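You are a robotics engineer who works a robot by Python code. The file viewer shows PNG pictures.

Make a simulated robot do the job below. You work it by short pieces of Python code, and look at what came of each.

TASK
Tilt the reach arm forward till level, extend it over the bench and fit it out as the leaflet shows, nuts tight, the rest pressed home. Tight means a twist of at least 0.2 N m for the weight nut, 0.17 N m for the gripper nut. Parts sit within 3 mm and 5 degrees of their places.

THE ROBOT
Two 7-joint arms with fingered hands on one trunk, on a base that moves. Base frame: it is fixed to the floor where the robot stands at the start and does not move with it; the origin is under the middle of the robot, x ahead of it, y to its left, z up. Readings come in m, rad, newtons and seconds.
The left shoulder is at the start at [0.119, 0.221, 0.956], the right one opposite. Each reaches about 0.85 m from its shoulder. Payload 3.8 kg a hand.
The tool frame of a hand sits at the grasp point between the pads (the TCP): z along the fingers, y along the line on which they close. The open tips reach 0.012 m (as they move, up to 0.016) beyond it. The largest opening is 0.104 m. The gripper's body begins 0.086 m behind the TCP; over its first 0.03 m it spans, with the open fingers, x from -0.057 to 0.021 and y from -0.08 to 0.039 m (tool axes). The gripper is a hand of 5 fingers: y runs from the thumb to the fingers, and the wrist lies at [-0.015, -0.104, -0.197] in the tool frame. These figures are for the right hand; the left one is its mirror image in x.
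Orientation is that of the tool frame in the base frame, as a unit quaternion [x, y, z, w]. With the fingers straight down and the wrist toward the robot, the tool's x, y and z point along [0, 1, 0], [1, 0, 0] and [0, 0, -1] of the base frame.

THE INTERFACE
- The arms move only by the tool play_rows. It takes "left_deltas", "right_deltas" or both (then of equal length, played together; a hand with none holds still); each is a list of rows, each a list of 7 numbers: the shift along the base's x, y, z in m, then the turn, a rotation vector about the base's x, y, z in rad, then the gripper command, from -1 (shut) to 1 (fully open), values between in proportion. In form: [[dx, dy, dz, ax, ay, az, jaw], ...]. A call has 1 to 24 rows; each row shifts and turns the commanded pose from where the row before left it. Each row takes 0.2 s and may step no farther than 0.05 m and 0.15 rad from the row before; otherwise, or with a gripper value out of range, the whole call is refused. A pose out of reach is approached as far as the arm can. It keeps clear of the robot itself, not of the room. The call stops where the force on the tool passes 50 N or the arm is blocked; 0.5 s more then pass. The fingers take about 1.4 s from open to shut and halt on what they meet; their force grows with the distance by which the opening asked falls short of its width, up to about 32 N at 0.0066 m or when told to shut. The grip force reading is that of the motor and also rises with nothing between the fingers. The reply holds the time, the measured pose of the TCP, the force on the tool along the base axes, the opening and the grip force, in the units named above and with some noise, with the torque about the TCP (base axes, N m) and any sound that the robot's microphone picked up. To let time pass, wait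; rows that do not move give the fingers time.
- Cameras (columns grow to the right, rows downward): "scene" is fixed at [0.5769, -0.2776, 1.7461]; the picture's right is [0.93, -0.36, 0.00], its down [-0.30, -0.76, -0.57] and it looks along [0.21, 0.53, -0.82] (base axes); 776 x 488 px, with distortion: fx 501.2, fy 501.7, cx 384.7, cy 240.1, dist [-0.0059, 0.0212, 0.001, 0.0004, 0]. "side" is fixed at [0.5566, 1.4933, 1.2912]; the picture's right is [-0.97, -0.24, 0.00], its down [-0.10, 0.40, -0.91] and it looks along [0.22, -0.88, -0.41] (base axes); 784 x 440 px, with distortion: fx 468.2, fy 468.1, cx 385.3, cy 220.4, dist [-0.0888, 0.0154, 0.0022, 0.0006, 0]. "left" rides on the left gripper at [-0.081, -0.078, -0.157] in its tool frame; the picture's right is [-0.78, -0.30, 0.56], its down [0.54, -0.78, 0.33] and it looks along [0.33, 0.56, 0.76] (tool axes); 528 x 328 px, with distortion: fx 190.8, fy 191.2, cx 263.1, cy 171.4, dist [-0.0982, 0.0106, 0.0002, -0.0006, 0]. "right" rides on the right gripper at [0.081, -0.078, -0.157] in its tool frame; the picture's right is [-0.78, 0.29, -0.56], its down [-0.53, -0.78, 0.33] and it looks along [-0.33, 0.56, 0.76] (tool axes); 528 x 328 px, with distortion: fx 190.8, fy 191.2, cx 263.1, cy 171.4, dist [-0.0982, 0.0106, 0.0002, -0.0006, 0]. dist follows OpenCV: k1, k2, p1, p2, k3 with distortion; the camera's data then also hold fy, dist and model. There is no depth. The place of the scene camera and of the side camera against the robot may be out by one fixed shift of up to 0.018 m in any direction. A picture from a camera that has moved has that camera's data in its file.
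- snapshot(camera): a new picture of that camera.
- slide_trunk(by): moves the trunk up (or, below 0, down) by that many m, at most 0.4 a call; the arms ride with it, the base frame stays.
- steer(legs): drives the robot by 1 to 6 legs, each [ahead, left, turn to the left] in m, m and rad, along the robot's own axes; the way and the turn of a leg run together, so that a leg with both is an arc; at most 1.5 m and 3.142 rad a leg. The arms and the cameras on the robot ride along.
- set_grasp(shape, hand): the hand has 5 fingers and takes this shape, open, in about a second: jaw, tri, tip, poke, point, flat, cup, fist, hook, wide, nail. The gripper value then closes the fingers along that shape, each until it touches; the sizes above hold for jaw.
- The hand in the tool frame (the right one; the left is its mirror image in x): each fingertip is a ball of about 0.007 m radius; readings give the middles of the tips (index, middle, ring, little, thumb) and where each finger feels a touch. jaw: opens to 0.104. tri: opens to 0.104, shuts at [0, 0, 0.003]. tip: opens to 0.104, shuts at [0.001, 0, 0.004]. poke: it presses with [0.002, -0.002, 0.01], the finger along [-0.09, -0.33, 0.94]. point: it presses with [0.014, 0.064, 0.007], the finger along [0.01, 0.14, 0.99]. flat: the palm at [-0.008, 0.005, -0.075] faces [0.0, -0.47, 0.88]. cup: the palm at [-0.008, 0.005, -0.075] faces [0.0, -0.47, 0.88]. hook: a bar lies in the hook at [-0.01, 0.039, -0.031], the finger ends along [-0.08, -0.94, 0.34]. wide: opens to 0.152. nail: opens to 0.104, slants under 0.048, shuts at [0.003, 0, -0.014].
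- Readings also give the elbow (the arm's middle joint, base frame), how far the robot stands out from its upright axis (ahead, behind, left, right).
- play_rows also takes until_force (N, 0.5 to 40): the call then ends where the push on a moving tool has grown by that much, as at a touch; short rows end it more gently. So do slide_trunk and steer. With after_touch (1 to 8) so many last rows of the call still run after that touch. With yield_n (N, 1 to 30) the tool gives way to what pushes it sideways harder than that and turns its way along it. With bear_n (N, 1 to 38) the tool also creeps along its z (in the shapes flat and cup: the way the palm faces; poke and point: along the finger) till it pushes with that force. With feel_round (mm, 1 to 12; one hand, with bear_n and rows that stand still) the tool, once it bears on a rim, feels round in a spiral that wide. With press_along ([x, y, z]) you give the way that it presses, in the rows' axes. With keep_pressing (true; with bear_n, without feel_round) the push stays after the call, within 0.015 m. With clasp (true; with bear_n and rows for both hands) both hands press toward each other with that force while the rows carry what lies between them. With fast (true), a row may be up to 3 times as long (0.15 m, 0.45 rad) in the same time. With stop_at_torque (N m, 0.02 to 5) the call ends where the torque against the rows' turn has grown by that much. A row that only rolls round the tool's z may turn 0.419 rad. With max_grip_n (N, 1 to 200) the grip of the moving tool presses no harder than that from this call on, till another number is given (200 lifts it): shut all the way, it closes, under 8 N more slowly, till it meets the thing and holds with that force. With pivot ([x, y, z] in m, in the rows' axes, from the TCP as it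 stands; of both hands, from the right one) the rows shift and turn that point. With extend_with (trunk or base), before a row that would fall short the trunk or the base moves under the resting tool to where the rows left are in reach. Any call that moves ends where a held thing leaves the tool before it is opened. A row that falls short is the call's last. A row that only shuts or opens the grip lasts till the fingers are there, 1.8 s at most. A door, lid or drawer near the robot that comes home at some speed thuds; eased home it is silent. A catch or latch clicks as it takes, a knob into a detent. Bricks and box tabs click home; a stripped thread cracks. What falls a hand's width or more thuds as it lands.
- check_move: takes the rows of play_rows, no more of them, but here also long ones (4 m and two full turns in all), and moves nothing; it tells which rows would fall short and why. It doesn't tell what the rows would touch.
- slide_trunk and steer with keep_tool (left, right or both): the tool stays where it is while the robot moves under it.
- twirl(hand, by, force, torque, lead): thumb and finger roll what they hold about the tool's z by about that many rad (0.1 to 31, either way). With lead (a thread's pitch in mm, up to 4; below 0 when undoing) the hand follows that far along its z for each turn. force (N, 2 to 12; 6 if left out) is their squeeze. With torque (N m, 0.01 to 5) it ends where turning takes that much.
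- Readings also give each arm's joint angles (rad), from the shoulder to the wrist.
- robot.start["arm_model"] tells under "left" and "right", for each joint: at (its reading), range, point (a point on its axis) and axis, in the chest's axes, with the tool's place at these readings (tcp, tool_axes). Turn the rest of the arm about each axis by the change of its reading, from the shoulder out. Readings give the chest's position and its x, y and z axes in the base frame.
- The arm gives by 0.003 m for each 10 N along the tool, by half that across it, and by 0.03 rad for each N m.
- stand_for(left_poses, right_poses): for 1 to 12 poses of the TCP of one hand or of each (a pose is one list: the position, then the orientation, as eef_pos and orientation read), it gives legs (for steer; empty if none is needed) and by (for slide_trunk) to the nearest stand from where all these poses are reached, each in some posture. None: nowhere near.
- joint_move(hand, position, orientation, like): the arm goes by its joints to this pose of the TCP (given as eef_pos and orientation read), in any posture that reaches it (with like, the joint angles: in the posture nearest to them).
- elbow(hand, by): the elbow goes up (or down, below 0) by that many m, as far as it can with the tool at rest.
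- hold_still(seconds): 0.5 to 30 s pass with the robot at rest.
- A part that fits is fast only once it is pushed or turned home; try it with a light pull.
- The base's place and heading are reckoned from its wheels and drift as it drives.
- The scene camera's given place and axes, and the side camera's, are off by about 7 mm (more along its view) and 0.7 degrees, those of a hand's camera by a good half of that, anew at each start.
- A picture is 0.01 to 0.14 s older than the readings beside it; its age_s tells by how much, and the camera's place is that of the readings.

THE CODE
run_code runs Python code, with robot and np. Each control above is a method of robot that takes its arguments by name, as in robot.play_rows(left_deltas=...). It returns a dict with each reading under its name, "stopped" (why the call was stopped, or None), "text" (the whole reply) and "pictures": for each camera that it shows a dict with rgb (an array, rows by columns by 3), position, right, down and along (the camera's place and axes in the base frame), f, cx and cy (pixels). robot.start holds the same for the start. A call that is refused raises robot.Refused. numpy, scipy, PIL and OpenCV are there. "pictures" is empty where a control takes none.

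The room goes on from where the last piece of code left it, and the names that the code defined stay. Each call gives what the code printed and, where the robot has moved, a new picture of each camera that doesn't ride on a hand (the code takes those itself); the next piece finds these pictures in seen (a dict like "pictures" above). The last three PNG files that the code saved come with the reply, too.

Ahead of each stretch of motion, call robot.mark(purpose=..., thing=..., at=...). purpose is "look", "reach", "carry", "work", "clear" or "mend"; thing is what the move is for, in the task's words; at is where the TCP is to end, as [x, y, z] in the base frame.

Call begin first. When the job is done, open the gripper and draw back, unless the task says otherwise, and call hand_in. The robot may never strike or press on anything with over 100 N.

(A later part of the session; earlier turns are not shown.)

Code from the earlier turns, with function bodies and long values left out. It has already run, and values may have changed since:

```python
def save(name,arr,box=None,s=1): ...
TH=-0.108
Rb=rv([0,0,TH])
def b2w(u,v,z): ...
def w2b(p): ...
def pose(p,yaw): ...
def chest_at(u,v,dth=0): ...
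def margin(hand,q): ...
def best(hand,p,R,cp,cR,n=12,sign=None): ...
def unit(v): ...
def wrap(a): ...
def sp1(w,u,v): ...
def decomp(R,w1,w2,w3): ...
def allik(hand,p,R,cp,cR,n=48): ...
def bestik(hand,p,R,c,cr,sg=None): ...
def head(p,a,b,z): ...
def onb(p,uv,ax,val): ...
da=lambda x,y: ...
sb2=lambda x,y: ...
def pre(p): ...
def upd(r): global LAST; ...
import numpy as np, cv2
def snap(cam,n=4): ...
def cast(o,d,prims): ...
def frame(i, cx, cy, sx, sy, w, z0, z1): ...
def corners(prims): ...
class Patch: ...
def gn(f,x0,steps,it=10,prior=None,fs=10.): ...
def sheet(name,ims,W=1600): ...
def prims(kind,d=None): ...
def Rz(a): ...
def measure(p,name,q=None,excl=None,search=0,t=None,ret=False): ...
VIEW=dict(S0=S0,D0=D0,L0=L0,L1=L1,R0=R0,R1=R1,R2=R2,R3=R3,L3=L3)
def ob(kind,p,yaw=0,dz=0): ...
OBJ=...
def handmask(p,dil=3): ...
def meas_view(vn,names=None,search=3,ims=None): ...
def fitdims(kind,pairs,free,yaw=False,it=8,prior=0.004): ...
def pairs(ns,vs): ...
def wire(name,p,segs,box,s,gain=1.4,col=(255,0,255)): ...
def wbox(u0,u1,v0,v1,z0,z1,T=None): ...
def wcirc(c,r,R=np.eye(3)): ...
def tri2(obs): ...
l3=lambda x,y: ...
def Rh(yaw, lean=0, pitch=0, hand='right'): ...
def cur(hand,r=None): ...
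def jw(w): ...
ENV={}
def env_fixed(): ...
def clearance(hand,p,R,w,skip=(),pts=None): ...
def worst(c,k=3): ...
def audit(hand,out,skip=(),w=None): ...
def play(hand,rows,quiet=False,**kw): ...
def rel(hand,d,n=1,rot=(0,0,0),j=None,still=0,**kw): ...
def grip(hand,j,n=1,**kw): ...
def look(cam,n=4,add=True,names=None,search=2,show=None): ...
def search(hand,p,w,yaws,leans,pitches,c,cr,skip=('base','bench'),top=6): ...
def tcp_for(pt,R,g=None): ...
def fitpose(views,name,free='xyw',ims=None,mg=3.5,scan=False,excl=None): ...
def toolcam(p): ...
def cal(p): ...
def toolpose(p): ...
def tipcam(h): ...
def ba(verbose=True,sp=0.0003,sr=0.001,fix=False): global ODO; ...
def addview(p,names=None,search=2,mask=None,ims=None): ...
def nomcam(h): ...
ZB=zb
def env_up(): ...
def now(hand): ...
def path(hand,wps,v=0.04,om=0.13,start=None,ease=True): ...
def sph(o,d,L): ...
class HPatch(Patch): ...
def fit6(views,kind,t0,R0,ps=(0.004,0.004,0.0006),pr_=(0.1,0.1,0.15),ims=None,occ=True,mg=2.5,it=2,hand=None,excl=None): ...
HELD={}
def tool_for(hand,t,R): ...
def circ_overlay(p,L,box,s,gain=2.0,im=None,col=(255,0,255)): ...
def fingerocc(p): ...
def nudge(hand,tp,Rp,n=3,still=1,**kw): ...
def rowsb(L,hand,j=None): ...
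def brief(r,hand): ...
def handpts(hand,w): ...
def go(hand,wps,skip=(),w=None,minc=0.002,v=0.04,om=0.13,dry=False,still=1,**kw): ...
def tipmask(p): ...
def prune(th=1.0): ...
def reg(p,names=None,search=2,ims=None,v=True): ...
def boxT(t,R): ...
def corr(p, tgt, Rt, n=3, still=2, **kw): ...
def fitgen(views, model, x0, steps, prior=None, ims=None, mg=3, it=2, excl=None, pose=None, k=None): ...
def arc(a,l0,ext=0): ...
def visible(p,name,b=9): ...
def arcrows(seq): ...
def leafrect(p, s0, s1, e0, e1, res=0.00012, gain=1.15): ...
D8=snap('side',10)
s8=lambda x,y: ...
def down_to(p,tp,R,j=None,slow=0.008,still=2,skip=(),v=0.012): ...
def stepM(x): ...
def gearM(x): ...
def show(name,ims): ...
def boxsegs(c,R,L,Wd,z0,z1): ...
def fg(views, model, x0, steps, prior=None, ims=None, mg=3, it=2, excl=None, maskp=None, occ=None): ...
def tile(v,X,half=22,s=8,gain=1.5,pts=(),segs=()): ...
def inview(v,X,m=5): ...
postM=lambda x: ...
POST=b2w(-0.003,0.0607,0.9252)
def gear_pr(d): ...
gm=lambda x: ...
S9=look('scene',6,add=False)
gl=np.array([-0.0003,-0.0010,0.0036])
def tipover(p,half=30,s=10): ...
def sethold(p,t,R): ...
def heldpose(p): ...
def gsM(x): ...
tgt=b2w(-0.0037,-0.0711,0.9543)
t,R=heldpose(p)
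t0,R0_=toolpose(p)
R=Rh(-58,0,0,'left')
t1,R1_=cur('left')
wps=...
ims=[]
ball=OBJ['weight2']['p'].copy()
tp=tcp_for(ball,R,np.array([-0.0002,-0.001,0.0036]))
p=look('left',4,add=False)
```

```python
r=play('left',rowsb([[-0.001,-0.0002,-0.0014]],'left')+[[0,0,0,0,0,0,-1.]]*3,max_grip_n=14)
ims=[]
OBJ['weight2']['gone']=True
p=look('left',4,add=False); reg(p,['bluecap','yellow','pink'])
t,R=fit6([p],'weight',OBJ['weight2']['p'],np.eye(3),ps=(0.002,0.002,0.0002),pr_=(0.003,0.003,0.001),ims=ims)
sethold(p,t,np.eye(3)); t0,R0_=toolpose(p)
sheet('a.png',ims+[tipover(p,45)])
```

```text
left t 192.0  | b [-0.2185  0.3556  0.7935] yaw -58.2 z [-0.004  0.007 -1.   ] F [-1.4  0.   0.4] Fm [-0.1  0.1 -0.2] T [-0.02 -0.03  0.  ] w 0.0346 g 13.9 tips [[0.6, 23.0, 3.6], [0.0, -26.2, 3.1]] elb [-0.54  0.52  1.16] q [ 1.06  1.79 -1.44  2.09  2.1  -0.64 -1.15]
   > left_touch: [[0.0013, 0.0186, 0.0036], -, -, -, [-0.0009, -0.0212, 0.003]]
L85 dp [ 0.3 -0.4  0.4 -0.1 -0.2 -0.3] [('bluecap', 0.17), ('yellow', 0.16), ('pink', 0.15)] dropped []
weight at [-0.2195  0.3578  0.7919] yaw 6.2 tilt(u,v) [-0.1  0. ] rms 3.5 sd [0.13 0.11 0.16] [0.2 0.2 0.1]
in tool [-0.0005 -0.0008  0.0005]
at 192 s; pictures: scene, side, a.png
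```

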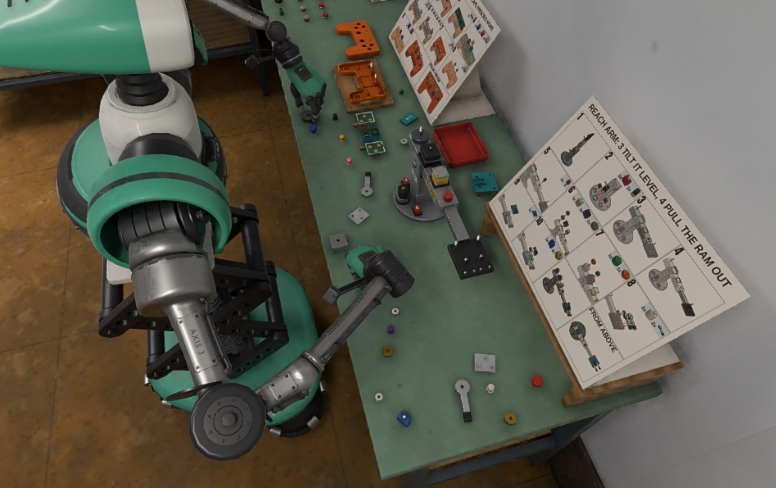

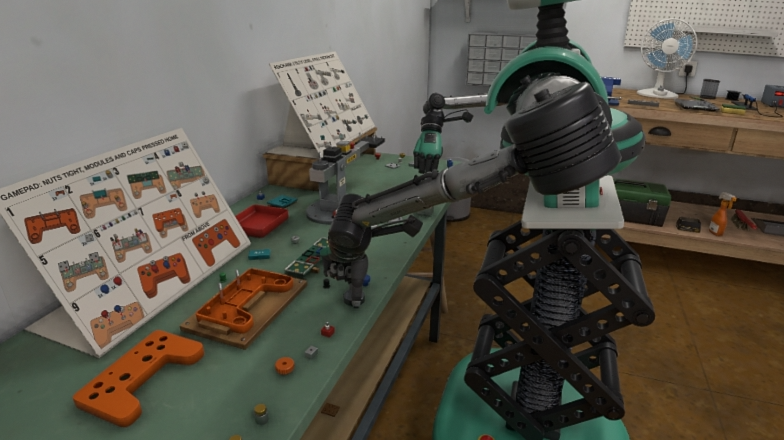

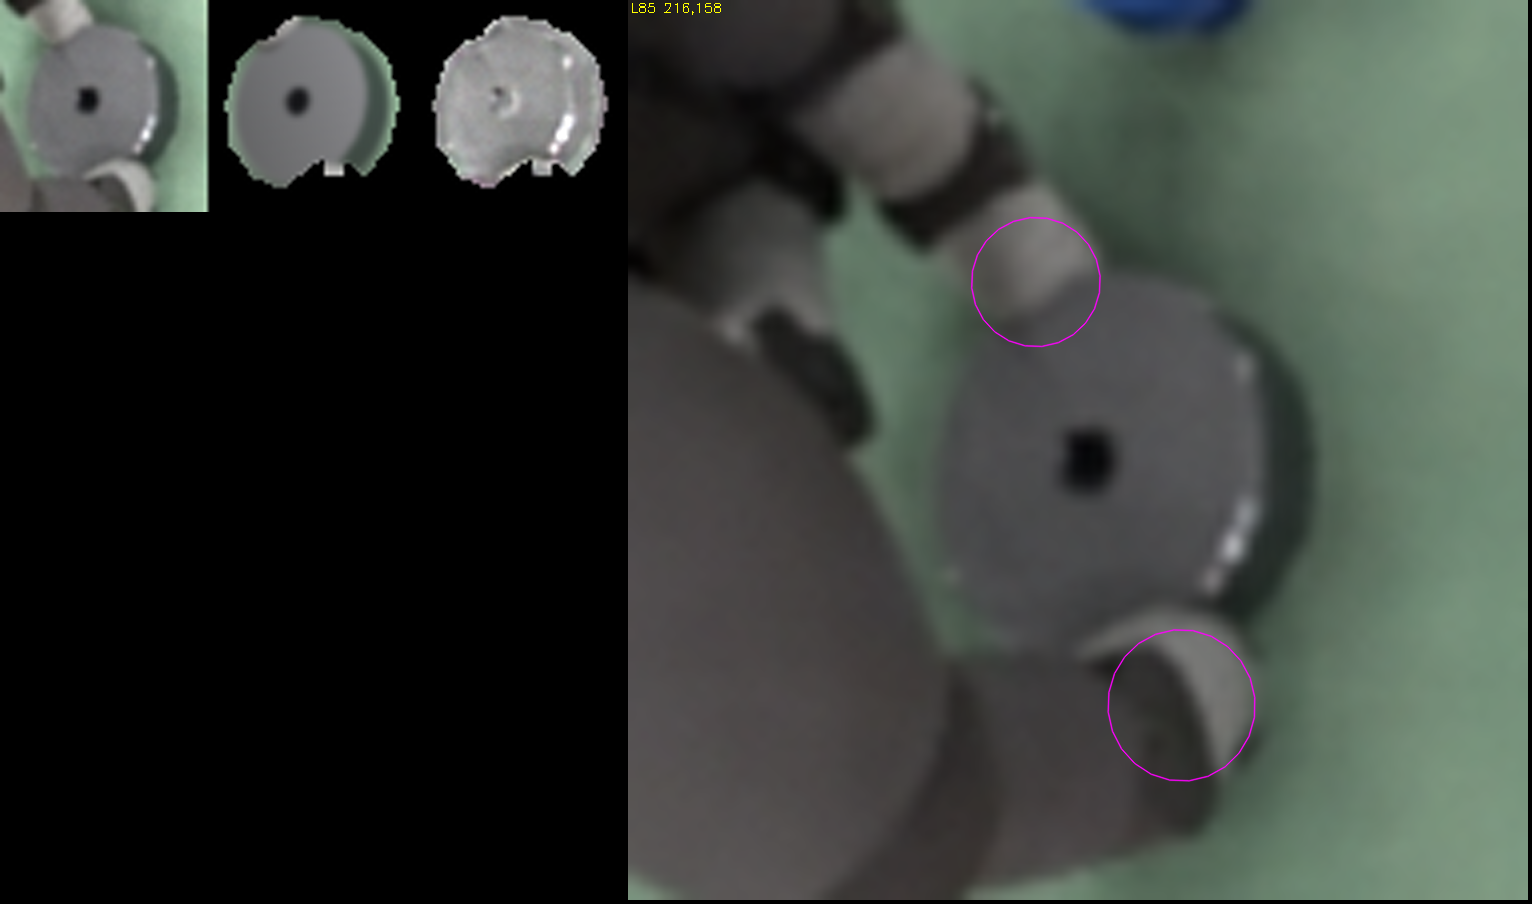

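```python
Rp=Rh(-40,0,0,'left'); Rt=Rp@HELD['left'][1]
hov=POST.copy(); hov[2]=0.9645+0.007+0.0112
tp,Rp=tool_for('left',hov,Rt)
robot.mark(purpose='carry',thing='second grey weight',at=[float(x) for x in tp-[0,0,0.035]])
t1,R1_=cur('left')
wps=[(t1+[0,0,0.035],R1_,None,0.012),(b2w(-0.17,0.29,0.91),Rh(-54,0,0,'left'),None),(b2w(-0.05,0.11,1.0),Rh(-44,0,0,'left'),None),(tp+[0,0,0.015],Rp,None,0.03),(tp,Rp,None,0.01)]
r=go('left',wps,skip=('bench',),w=0.04,still=2)
p=look('left',4,add=False); ims=[]
reg(p,['pin2','gear2','sw1','sw2','pink','greynut','greynut2'],ims=ims)
t,R=heldpose(p); print(w2b(t),w2b(POST))
t,R=fit6([p],'weight',t,R,ps=(0.001,0.001,0.0003),pr_=(0.1,0.1,0.001),ims=ims)
S10=look('scene',6,add=False)
t,R=heldpose(p)
def circ(c,r,R=np.eye(3),n=24):
    P=[c+R@np.array([r*np.cos(a),r*np.sin(a),0]) for a in np.linspace(0,2*np.pi,n+1)]; return list(zip(P[:-1],P[1:]))
segs=circ(t,0.0198,R)+circ(t,0.0035,R)+circ(t-R[:,2]*0.0112,0.0198,R)+[(POST,POST+[0,0,0.039])]
ims.append(tile(S10,t-[0,0,0.02],22,12,1.5,segs=segs))
sheet('a.png',ims); save('b.png',p['rgb'],None,2.5)
```

```text
rows 18 clear [('bluecap', 14.3), ('post', 17.2), ('step', 31.2), ('w1on', 36.5)] ik [0.43, 0.37, 0.3, 0.36, 0.56, 0.79, 0.79]
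left t 196.3  | b [-0.0046  0.0601  0.9839] yaw -40.0 z [ 0.002 -0.008 -1.   ] F [ 1.1  0.7 -1.4] Fm [-0.3  0.2 -1.2] T [-0.    0.02 -0.05] w 0.0345 g 14.0 tips [[0.6, 23.0, 3.6], [0.0, -26.2, 3.1]] elb [-0.27  0.39  1.1 ] q [ 1.51  0.67 -1.17  1.73  1.25 -1.23  0.31]
   > left_touch: [[0.0004, 0.0194, 0.0044], -, -, -, [-0.0009, -0.0206, 0.0034]]
L86 dp [ 0.4  0.   0.2  0.2 -0.3 -0.3] [('pin2', 0.05), ('gear2', 0.43), ('sw1', 0.06), ('sw2', 0.05), ('greynut', 0.07), ('greynut2', 0.17)] dropped []
[-0.0037  0.06    0.9823] [-0.003   0.0607  0.9252]
weight at [-0.0037  0.0598  0.9821] yaw 24.4 tilt(u,v) [-0.5  2.4] rms 5.4 sd [0.28 0.16 0.32] [1.2 1.  0.1]
at 196 s; pictures: scene, side, a.png, b.png
```

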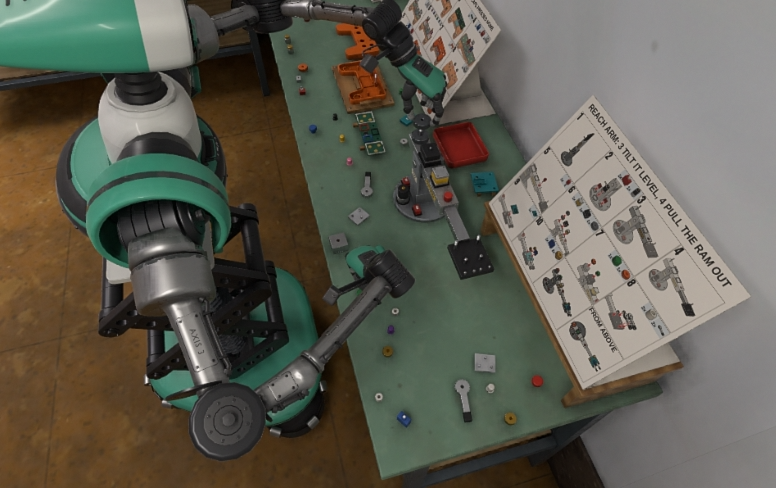

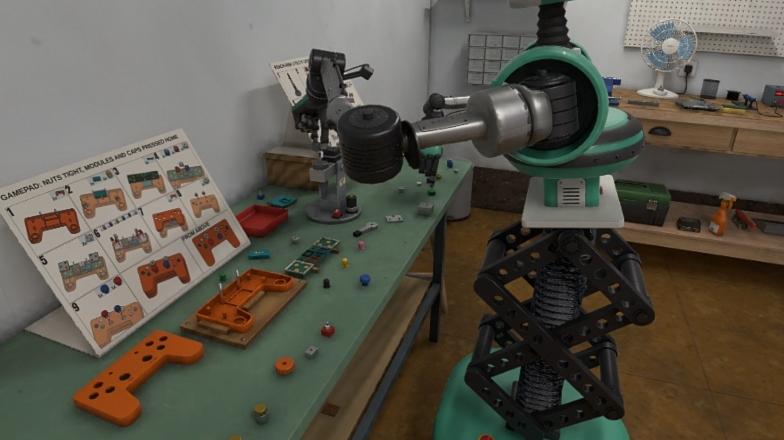

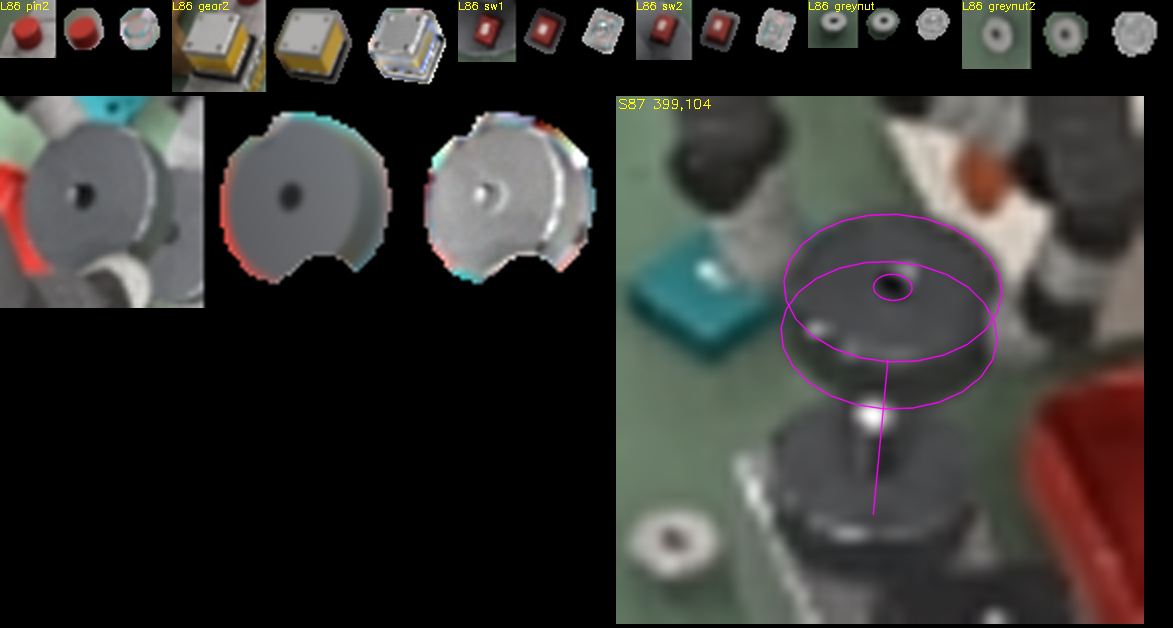

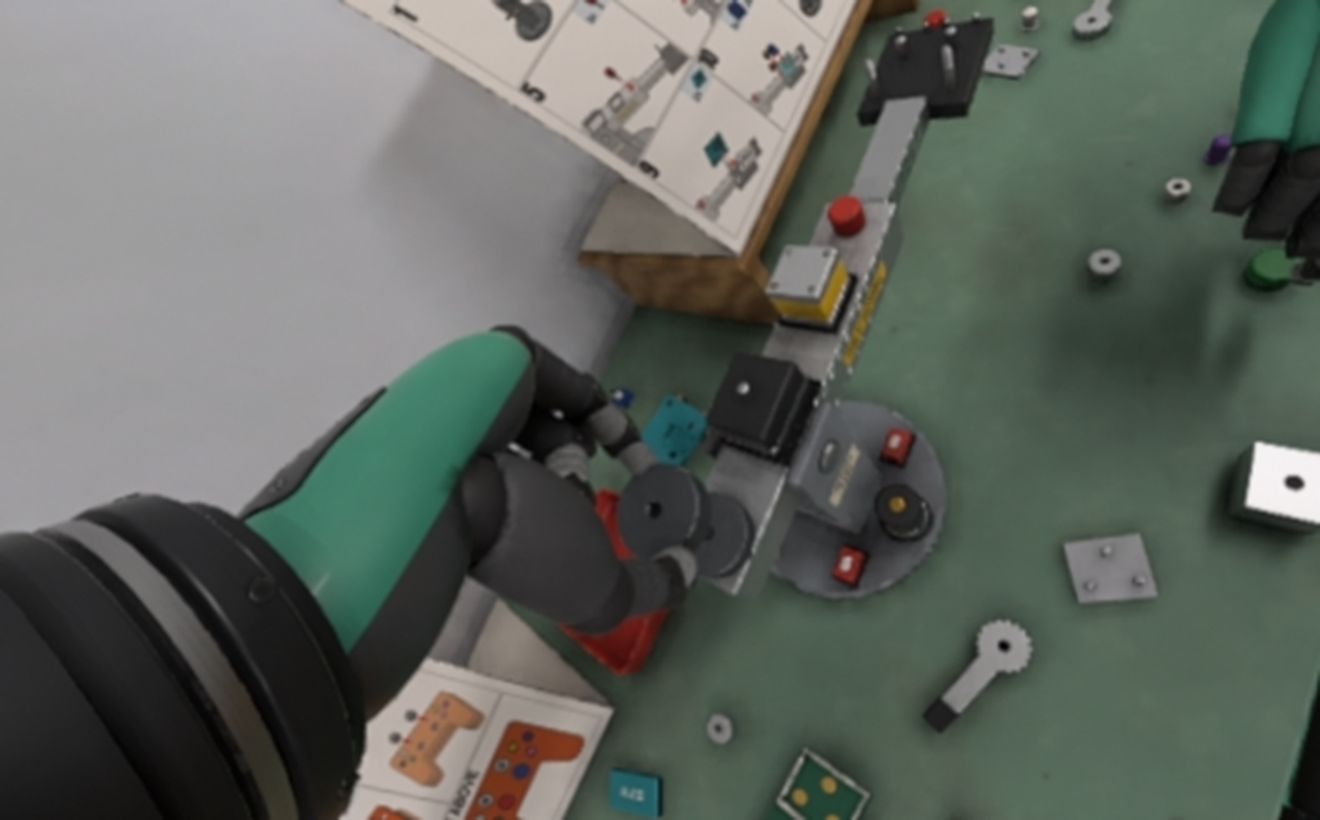

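```python
LH3=p
tg=POST.copy(); tg[2]=0.979
r=corr(p,tg,Rt,n=1,still=1)
p=look('left',4,add=False); reg(p,['pin2','gear2','sw1','sw2','greynut','greynut2'])
t,R=heldpose(p); d=Rb.T@(POST-t); print(w2b(t),d)
if np.hypot(*d[:2])<0.0015:
    r=play('left',rowsb([[d[0]*.7,d[1]*.7,-0.002]]+[[0,0,-0.002]]*4+[[0,0,-0.005]]*4+[[0,0,-0.002]]*4,'left'),until_force=5)
    p=look('left',4,add=False); reg(p,['pin2','gear2','sw1','sw2','greynut','greynut2'])
    t,R=heldpose(p); print(w2b(t),w2b(POST))
    save('b.png',p['rgb'],(190,140,340,280),6)
```

```text
corr [ 0.7  0.7 -3.3] [ 0.5  0.1 -0.2]
left t 196.9  | b [-0.003   0.0595  0.9793] yaw -40.0 z [-0.005  0.002 -1.   ] F [ 0.6 -0.4 -0.7]  T [ 0.02 -0.02  0.01] w 0.0345 g 13.8 tips [[0.6, 23.0, 3.6], [0.0, -26.2, 3.1]] elb [-0.27  0.39  1.09] q [ 1.51  0.66 -1.18  1.72  1.25 -1.23  0.3 ]
   > left_touch: [[0.0018, 0.0188, 0.0047], -, -, -, [-0.001, -0.0212, 0.0036]]
L88 dp [ 0.6  0.6 -0.1  0.2 -0.1  0.6] [('pin2', 0.21), ('gear2', 0.06), ('sw1', 0.17), ('sw2', 0.03), ('greynut', 0.08), ('greynut2', 0.03)] dropped []
[-0.0035  0.0603  0.9785] [ 0.0005  0.0004 -0.0533]
left t 200.1 STOP stopped in row 13 (left hand): the force on the tool changed by as much as was asked; the  | b [-0.0031  0.0612  0.9489] yaw -39.9 z [-0.004  0.003 -1.   ] F [-0.1 -0.1  1.8]  T [-0.06  0.04 -0.01] w 0.0342 g 13.7 tips [[0.4, 22.5, 3.8], [-0.5, -26.3, 1.8]] elb [-0.27  0.39  1.08] q [ 1.45  0.68 -1.2   1.73  1.2  -1.18  0.3 ]
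   > left_touch: [[-0.0002, 0.0177, 0.0035], -, -, -, [-0.0004, -0.0221, 0.0031]]
L89 dp [ 0.4 -0.   0.5 -0.  -0.3  0.7] [('pin2', 0.13), ('gear2', 0.64), ('sw1', 0.16), ('sw2', 0.02), ('greynut', 0.02), ('greynut2', 0.05)] dropped []
[-0.0036  0.0612  0.948 ] [-0.003   0.0607  0.9252]
at 200 s; pictures: scene, side, b.png
```

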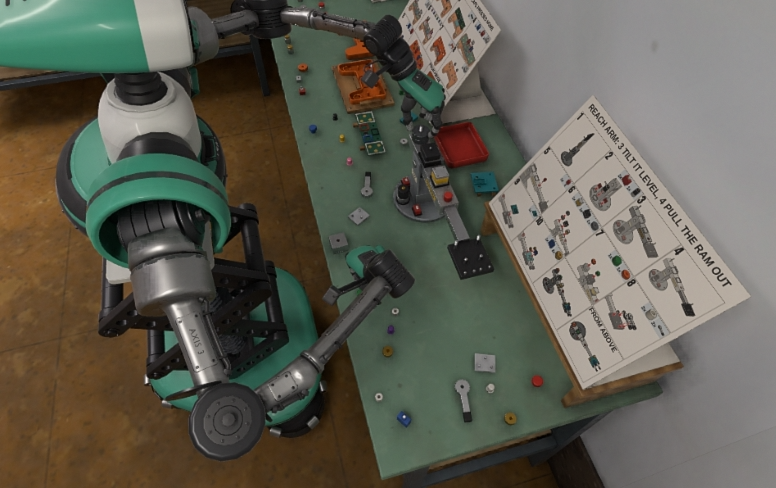

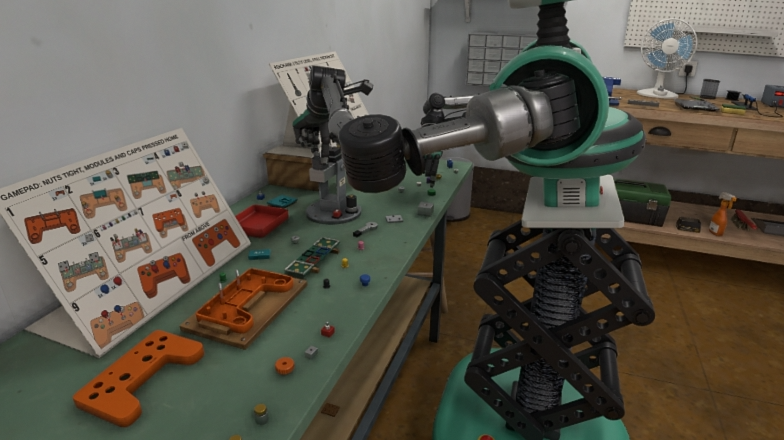

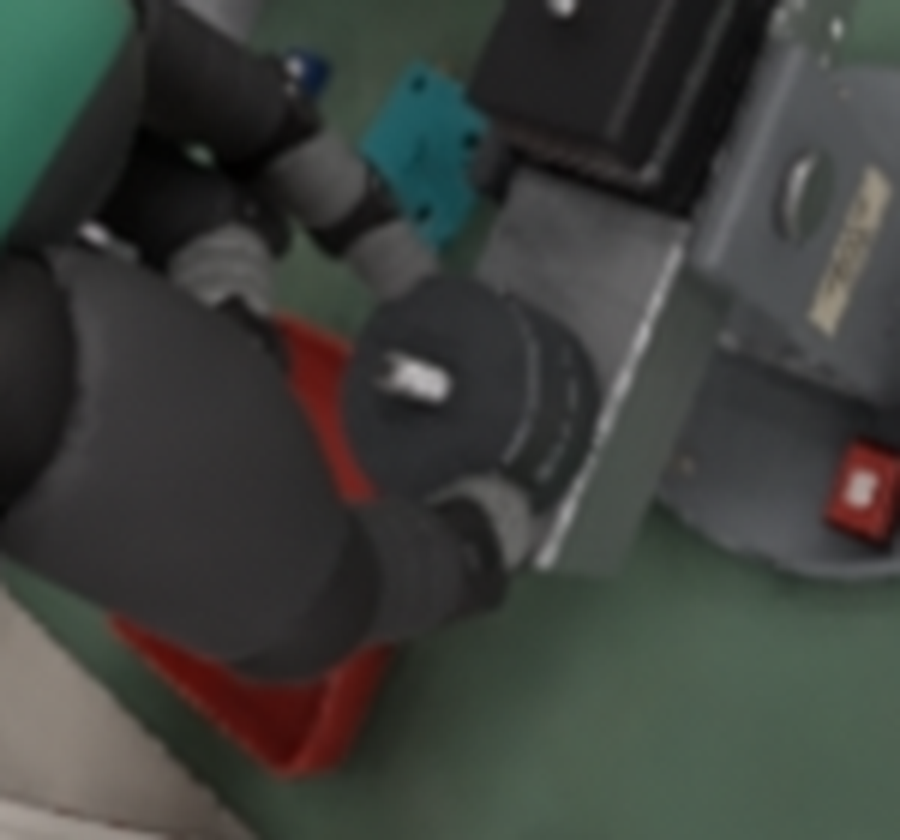

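```python
OBJ['w2on']=dict(kind='weight',p=POST+[0,0,0.0228],yaw=0.)
t0,R0_=toolpose(p)
robot.mark(purpose='clear',thing='second grey weight',at=[float(x) for x in t0+[0,0,0.045]])
r=play('left',rowsb([[0,0,0]],'left',jw(0.052)),quiet=True)
R=Rh(-30,0,0,'left'); ball=OBJ['orange']['p'].copy(); ball[2]-=0.004
tp=tcp_for(ball,R,gl)
t1,R1_=cur('left')
robot.mark(purpose='reach',thing='orange nut',at=[float(x) for x in tp])
wps=[(t1+[0,0,0.04],R1_,None,0.02),(b2w(-0.06,0.19,0.99),Rh(-40,0,0,'left'),None),(b2w(-0.185,0.52,0.89),Rh(-32,0,0,'left'),jw(0.044)),(tp+[0,0,0.03],R,jw(0.042),0.03)]
r=go('left',wps,skip=('w1on','w2on'),still=2)
ims=[]
p=look('left',4,add=False); reg(p,['orange','bluecap','yellow'],ims=ims); pL=p
print('err',np.round(Rb.T@(toolpose(p)[0]-tp)*1e3,1),w2b(OBJ['orange']['p']),OBJ['orange']['sd'])
D9=look('side',6,add=False); S10=look('scene',6,add=False)
ims+=[tile(D9,OBJ['orange']['p'],20,12,1.3),tile(D8,OBJ['orange']['p'],20,12,1.3),tile(S10,POST+[0,0,0.02],22,12,1.5),tile(D9,POST+[0,0,0.02],22,12,1.5)]
sheet('a.png',ims); save('b.png',p['rgb'],None,2)
```

```text
rows 19 clear [('post', 14.2), ('step', 17.4), ('boom', 19.8), ('tower', 21.2)] ik [0.79, 0.68, 0.49, 0.44, 0.55, 0.67, 0.71, 0.71]
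left t 205.9  | b [-0.1974  0.5703  0.8231] yaw -30.1 z [ 0.004  0.005 -1.   ] F [ 0.3  0.5 -1.4] Fm [ 0.3  0.3 -0.7] T [0.03 0.02 0.  ] w 0.0432 g 0.0 tips [[0.5, 27.8, 4.6], [0.2, -30.2, 3.0]] elb [-0.56  0.51  1.16] q [ 1.24  1.84 -1.55  1.57  2.39 -0.78 -1.25]
L90 dp [-0.2  0.   0.2 -0.1  0.1 -0.1] [('orange', 0.03), ('bluecap', 0.03)] dropped []
err [-1.2  2.1 28.7] [-0.1967  0.5675  0.794 ] [0.0003 0.0003 0.0005]
at 206 s; pictures: scene, side, a.png, b.png
```

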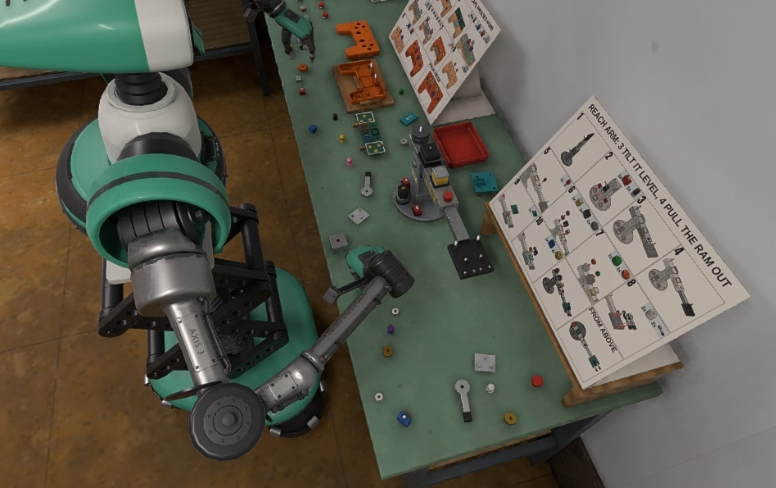

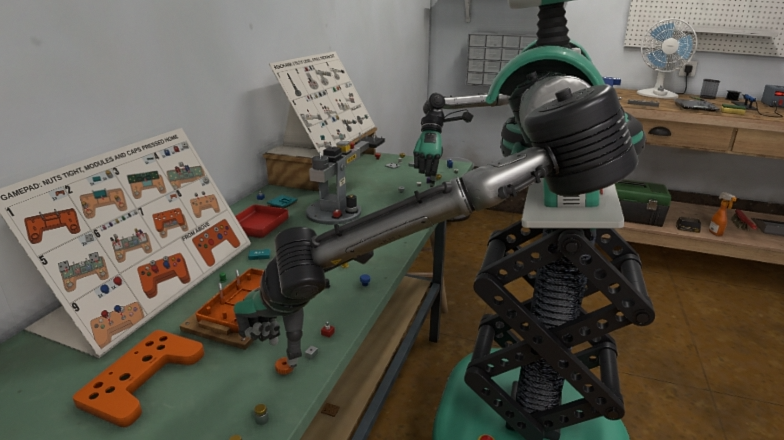

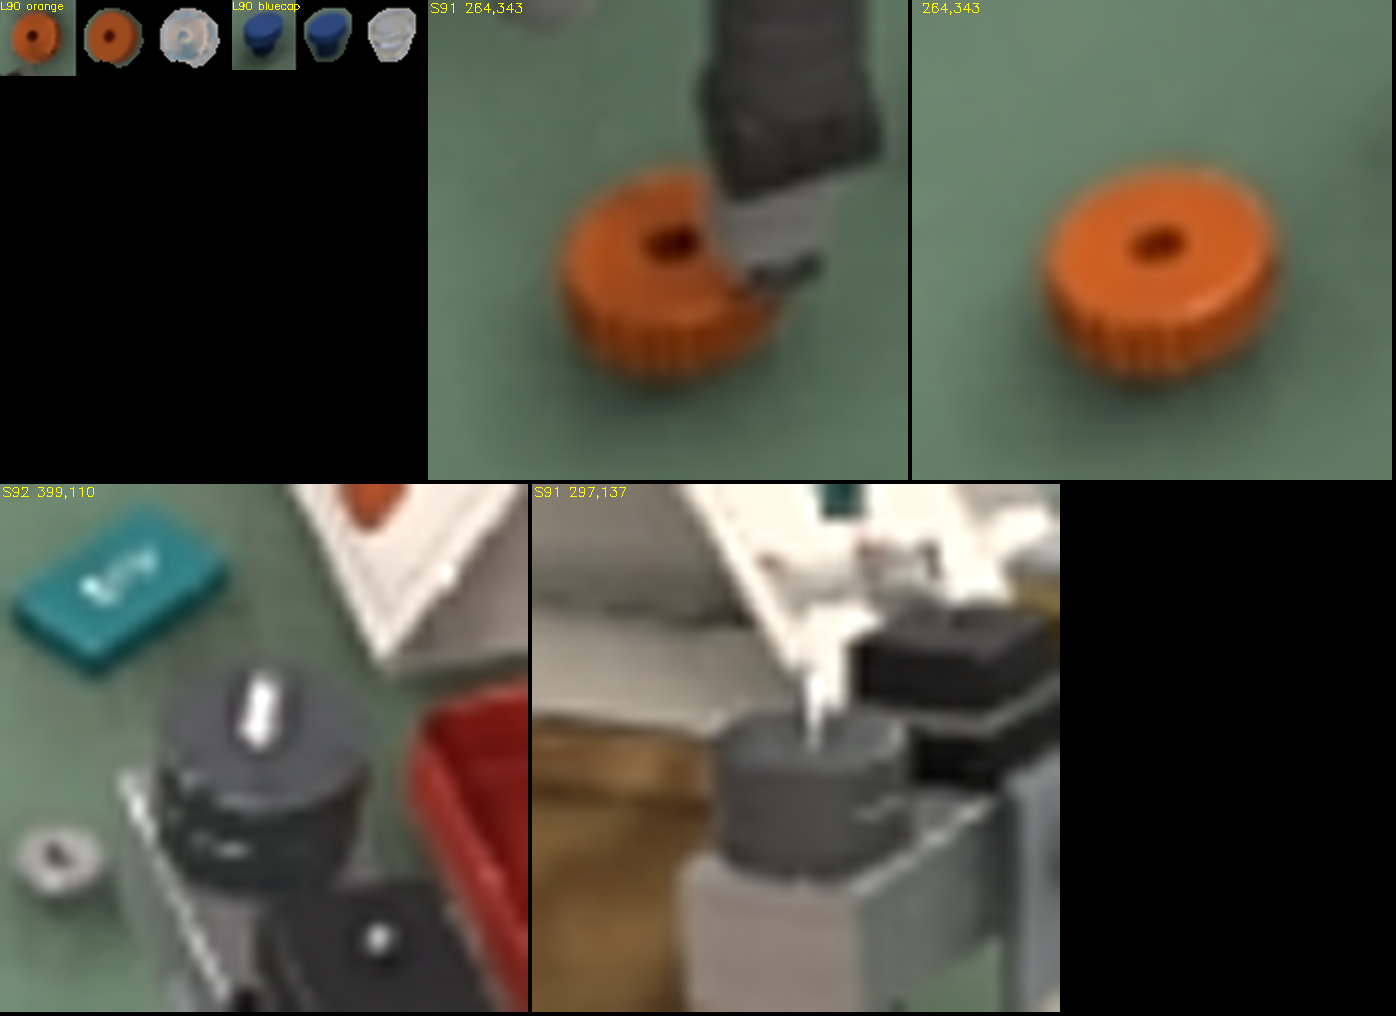

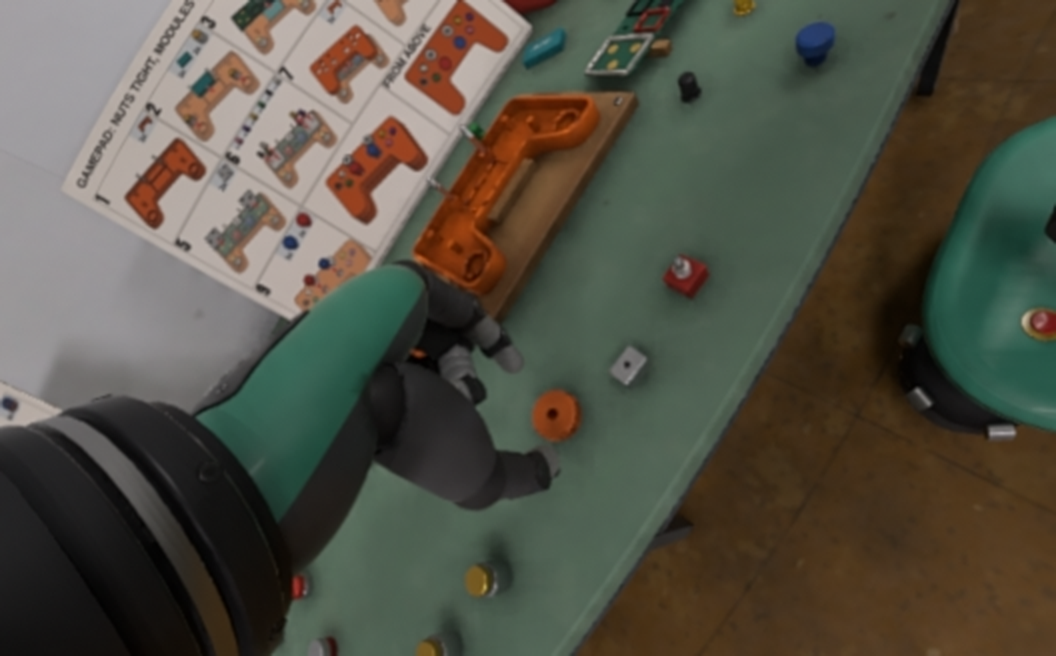

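```python
p=look('right',4,add=False); reg(p,['green','spacer1','purple','pink','yellow'])
R=Rh(100,0); ball=OBJ['green']['p'].copy(); ball[2]=ZB+0.0089
tp=tcp_for(ball,R,np.array([0.0003,-0.001,0.0036]))
robot.mark(purpose='reach',thing='green knob',at=[float(x) for x in tp])
r=down_to(p,tp,R,skip=('green',))
p=look('right',4,add=False); reg(p,['green','spacer1','purple','pink','yellow'])
err=Rb.T@(toolpose(p)[0]-tp); print('err',np.round(err*1e3,1),w2b(OBJ['green']['p']))
sheet('a.png',[tipover(p,40)])
```

```text
R93 dp [-0.3  0.  -0.9 -0.8  0.4  0.1] [('green', 0.09), ('spacer1', 0.09), ('purple', 0.06), ('pink', 0.13), ('yellow', 0.07)] dropped []
rows 5 clear [('bench', 1.5), ('spacer1', 45.3), ('greynut', 50.8), ('purple', 56.6)] ik [0.41, 0.45, 0.45]
right t 207.4  | b [-0.2146 -0.2146  0.7924] yaw 99.9 z [ 0.007 -0.005 -1.   ] F [-0.1 -0.4  0.6] Fm [ 0.6 -0.6 -0.2] T [-0.01 -0.04  0.  ] w 0.0377 g 0.1 tips [[1.4, 24.9, 4.3], [0.1, -26.0, 2.9]] elb [-0.46 -0.49  1.03] q [ 0.29  1.23 -0.43  2.08  1.74 -1.24 -1.24]
R94 dp [ 0.3 -0.3  0.3  0.1 -0.2 -0.4] [('green', 0.02), ('spacer1', 0.04), ('pink', 0.12), ('yellow', 0.04)] dropped []
err [ 0.1 -0.4  0.2] [-0.2136 -0.2179  0.7916]
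at 207 s; pictures: scene, side, a.png
```

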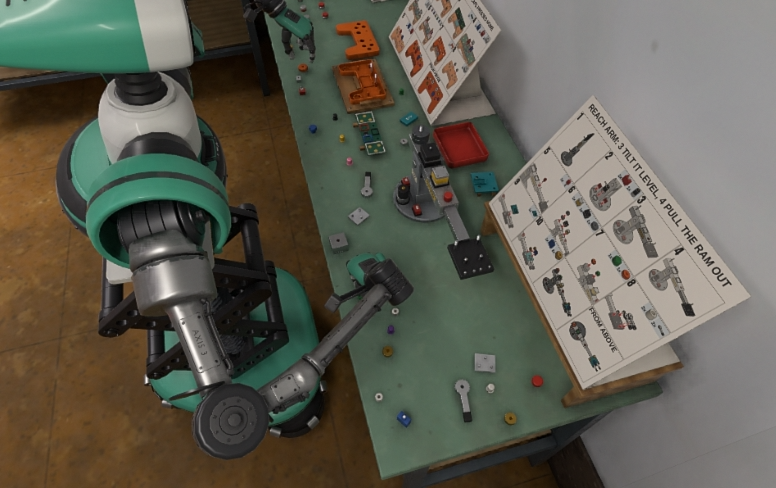

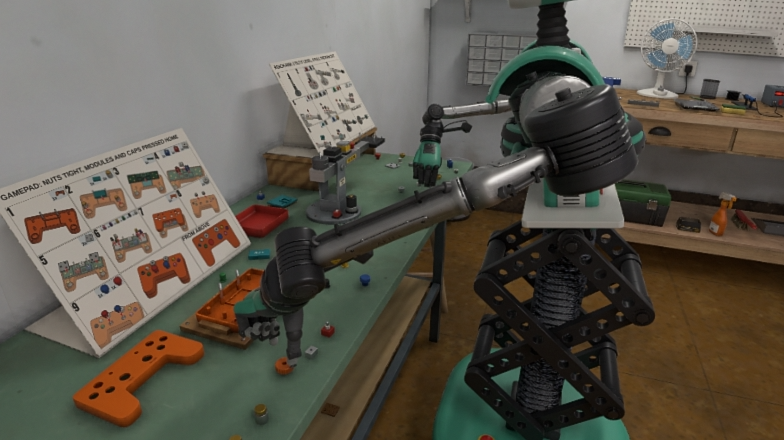

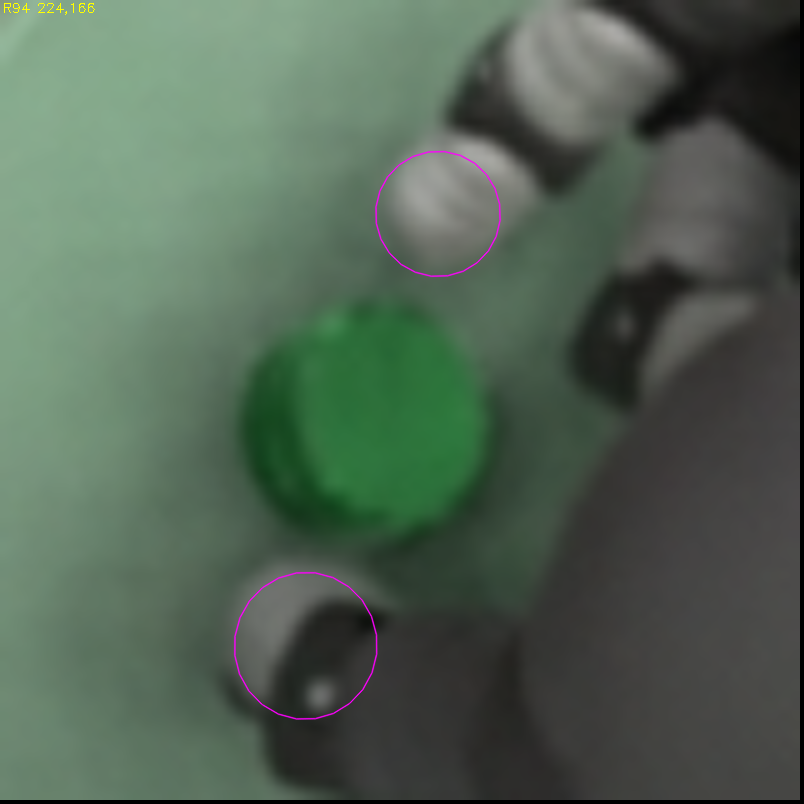

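```python
r=play('right',[[0,0,0,0,0,0,-1.]]*3,max_grip_n=16)
ims=[]
OBJ['green']['gone']=True
p=look('right',4,add=False); reg(p,['spacer1','pink','yellow'])
t,R=fit6([p],'green',OBJ['green']['p'],np.eye(3),ps=(0.002,0.002,0.0002),pr_=(0.003,0.003,0.001),ims=ims)
sethold(p,t,np.eye(3)); t0,R0_=toolpose(p)
vs=[VIEW[k] for k in ['R64','R65','R67','L86','L88']]+[S9,S10,VIEW['R60']]
sheet('a.png',ims+[tile(v,b2w(-0.0035,-0.005,0.957),12,16,1.8,pts=[b2w(-0.0035,-0.005,z) for z in (0.9543,0.9605)]) for v in vs])
```

```text
right t 209.1  | b [-0.2147 -0.2146  0.7925] yaw 99.9 z [ 0.007 -0.003 -1.   ] F [ 0.3  1.3 -0.3] Fm [ 0.1 -0.   0.1] T [0.02 0.01 0.01] w 0.0178 g 15.8 tips [[0.2, 14.4, 4.3], [0.7, -17.8, 2.5]] elb [-0.46 -0.49  1.03] q [ 0.29  1.23 -0.43  2.08  1.74 -1.24 -1.24]
   > right_touch: [[0.0015, 0.0099, 0.0042], -, -, -, [-0.0006, -0.0125, 0.0029]]
R95 dp [ 0.3 -0.2  0.2  0.1 -0.2 -0.3] [('spacer1', 0.02), ('pink', 0.06), ('yellow', 0.05)] dropped []
green at [-0.2133 -0.218   0.7916] yaw 6.2 tilt(u,v) [-0.  0.] rms 2.6 sd [0.17 0.18 0.12] [0.1 0.1 0. ]
in tool [-0.     -0.0009  0.0015]
at 209 s; pictures: scene, side, a.png
```

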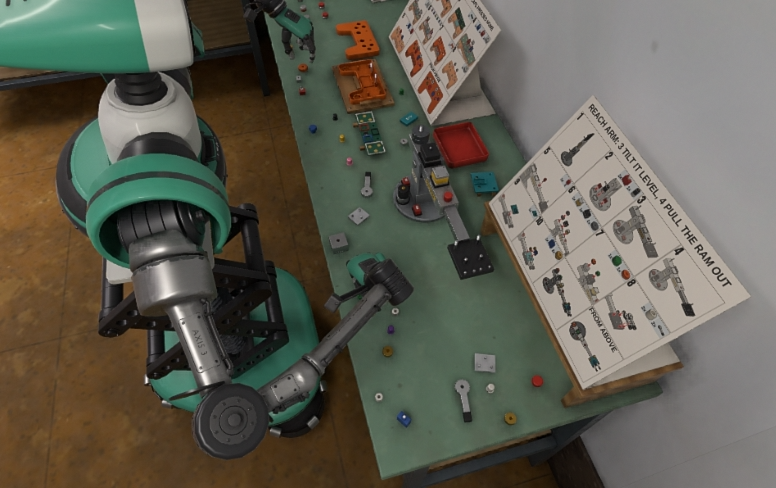

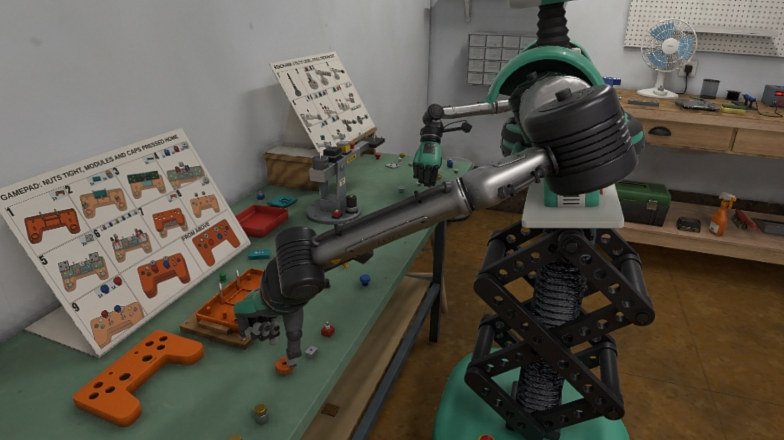

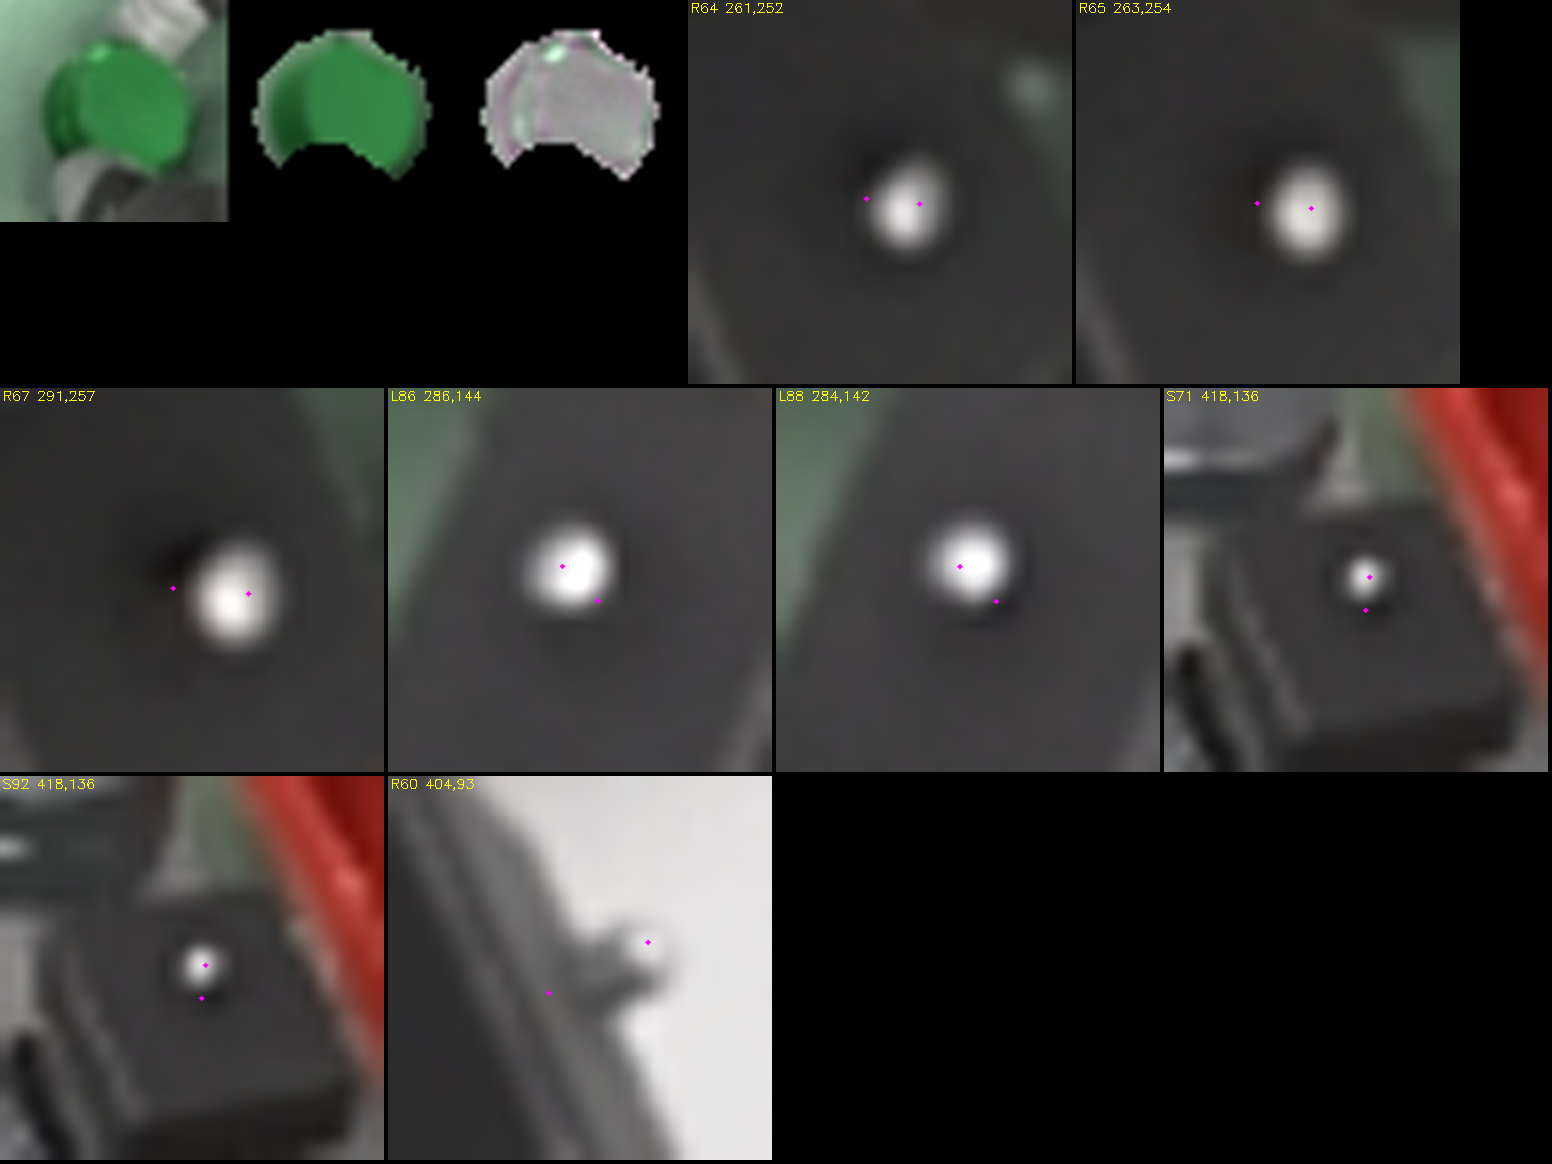

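```python
SH=b2w(-0.0037,-0.0052,0.9543)
Rp=Rh(80,0); Rt=Rp@HELD['right'][1]
hov=SH.copy(); hov[2]=0.9605+0.007+0.0113
tp,Rp=tool_for('right',hov,Rt)
robot.mark(purpose='carry',thing='green knob',at=[float(x) for x in tp-[0,0,0.013]])
t1,R1_=cur('right')
wps=[(t1+[0,0,0.03],R1_,None,0.014),(b2w(-0.17,-0.17,0.91),Rh(95,0),None),(b2w(-0.05,-0.04,0.998),Rh(84,0),None),(tp+[0,0,0.015],Rp,None,0.03),(tp,Rp,None,0.01)]
r=go('right',wps,skip=('bench',),w=0.022,still=2)
p=look('right',4,add=False); ims=[]
reg(p,['gear2','sw1','sw2','pink','yellow','bluecap','greynut2','w2on'],ims=ims)
t,R=heldpose(p); print(w2b(t),w2b(SH))
t,R=fit6([p],'green',t,R,ps=(0.001,0.001,0.0003),pr_=(0.1,0.1,0.001),ims=ims)
S10=look('scene',6,add=False)
t,R=heldpose(p)
segs=circ(t,0.0115,R)+circ(t-R[:,2]*0.0113,0.0115,R)+[(SH,SH+[0,0,0.0062])]
ims+=[tile(S10,t-[0,0,0.015],22,12,1.5,segs=segs),tile(p,t-[0,0,0.015],30,12,1.8,segs=segs)]
sheet('a.png',ims)
```

```text
rows 15 clear [('shaft', 14.4), ('step', 14.8), ('post', 32.1), ('w2on', 32.4)] ik [0.44, 0.4, 0.52, 0.81, 0.87, 0.88]
right t 212.7  | b [-0.003  -0.0021  0.9815] yaw 80.3 z [-0.002  0.004 -1.   ] F [0.2 0.3 0.3] Fm [ 0.2  0.3 -0.2] T [ 0.02 -0.01  0.01] w 0.0178 g 16.2 tips [[0.2, 14.4, 4.3], [0.7, -17.8, 2.5]] elb [-0.24 -0.29  1.04] q [ 1.3   0.34 -0.78  1.4   1.38 -1.52 -0.56]
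   > right_touch: [[0.0007, 0.0095, 0.0048], -, -, -, [0.0002, -0.013, 0.003]]
R96 dp [ 0.7  0.6  0.4  0.6 -0.7 -0.2] [('sw1', 0.17), ('sw2', 0.09), ('pink', 0.28), ('yellow', 0.07), ('bluecap', 0.02), ('greynut2', 0.3)] dropped [('R96', 'w2on')]
[-0.0028 -0.0039  0.9802] [-0.0037 -0.0052  0.9543]
green at [-0.0021 -0.0041  0.9802] yaw -13.5 tilt(u,v) [ 6.3 -0.3] rms 3.4 sd [0.24 0.29 0.23] [1.7 1.5 0. ]
at 213 s; pictures: scene, side, a.png
```

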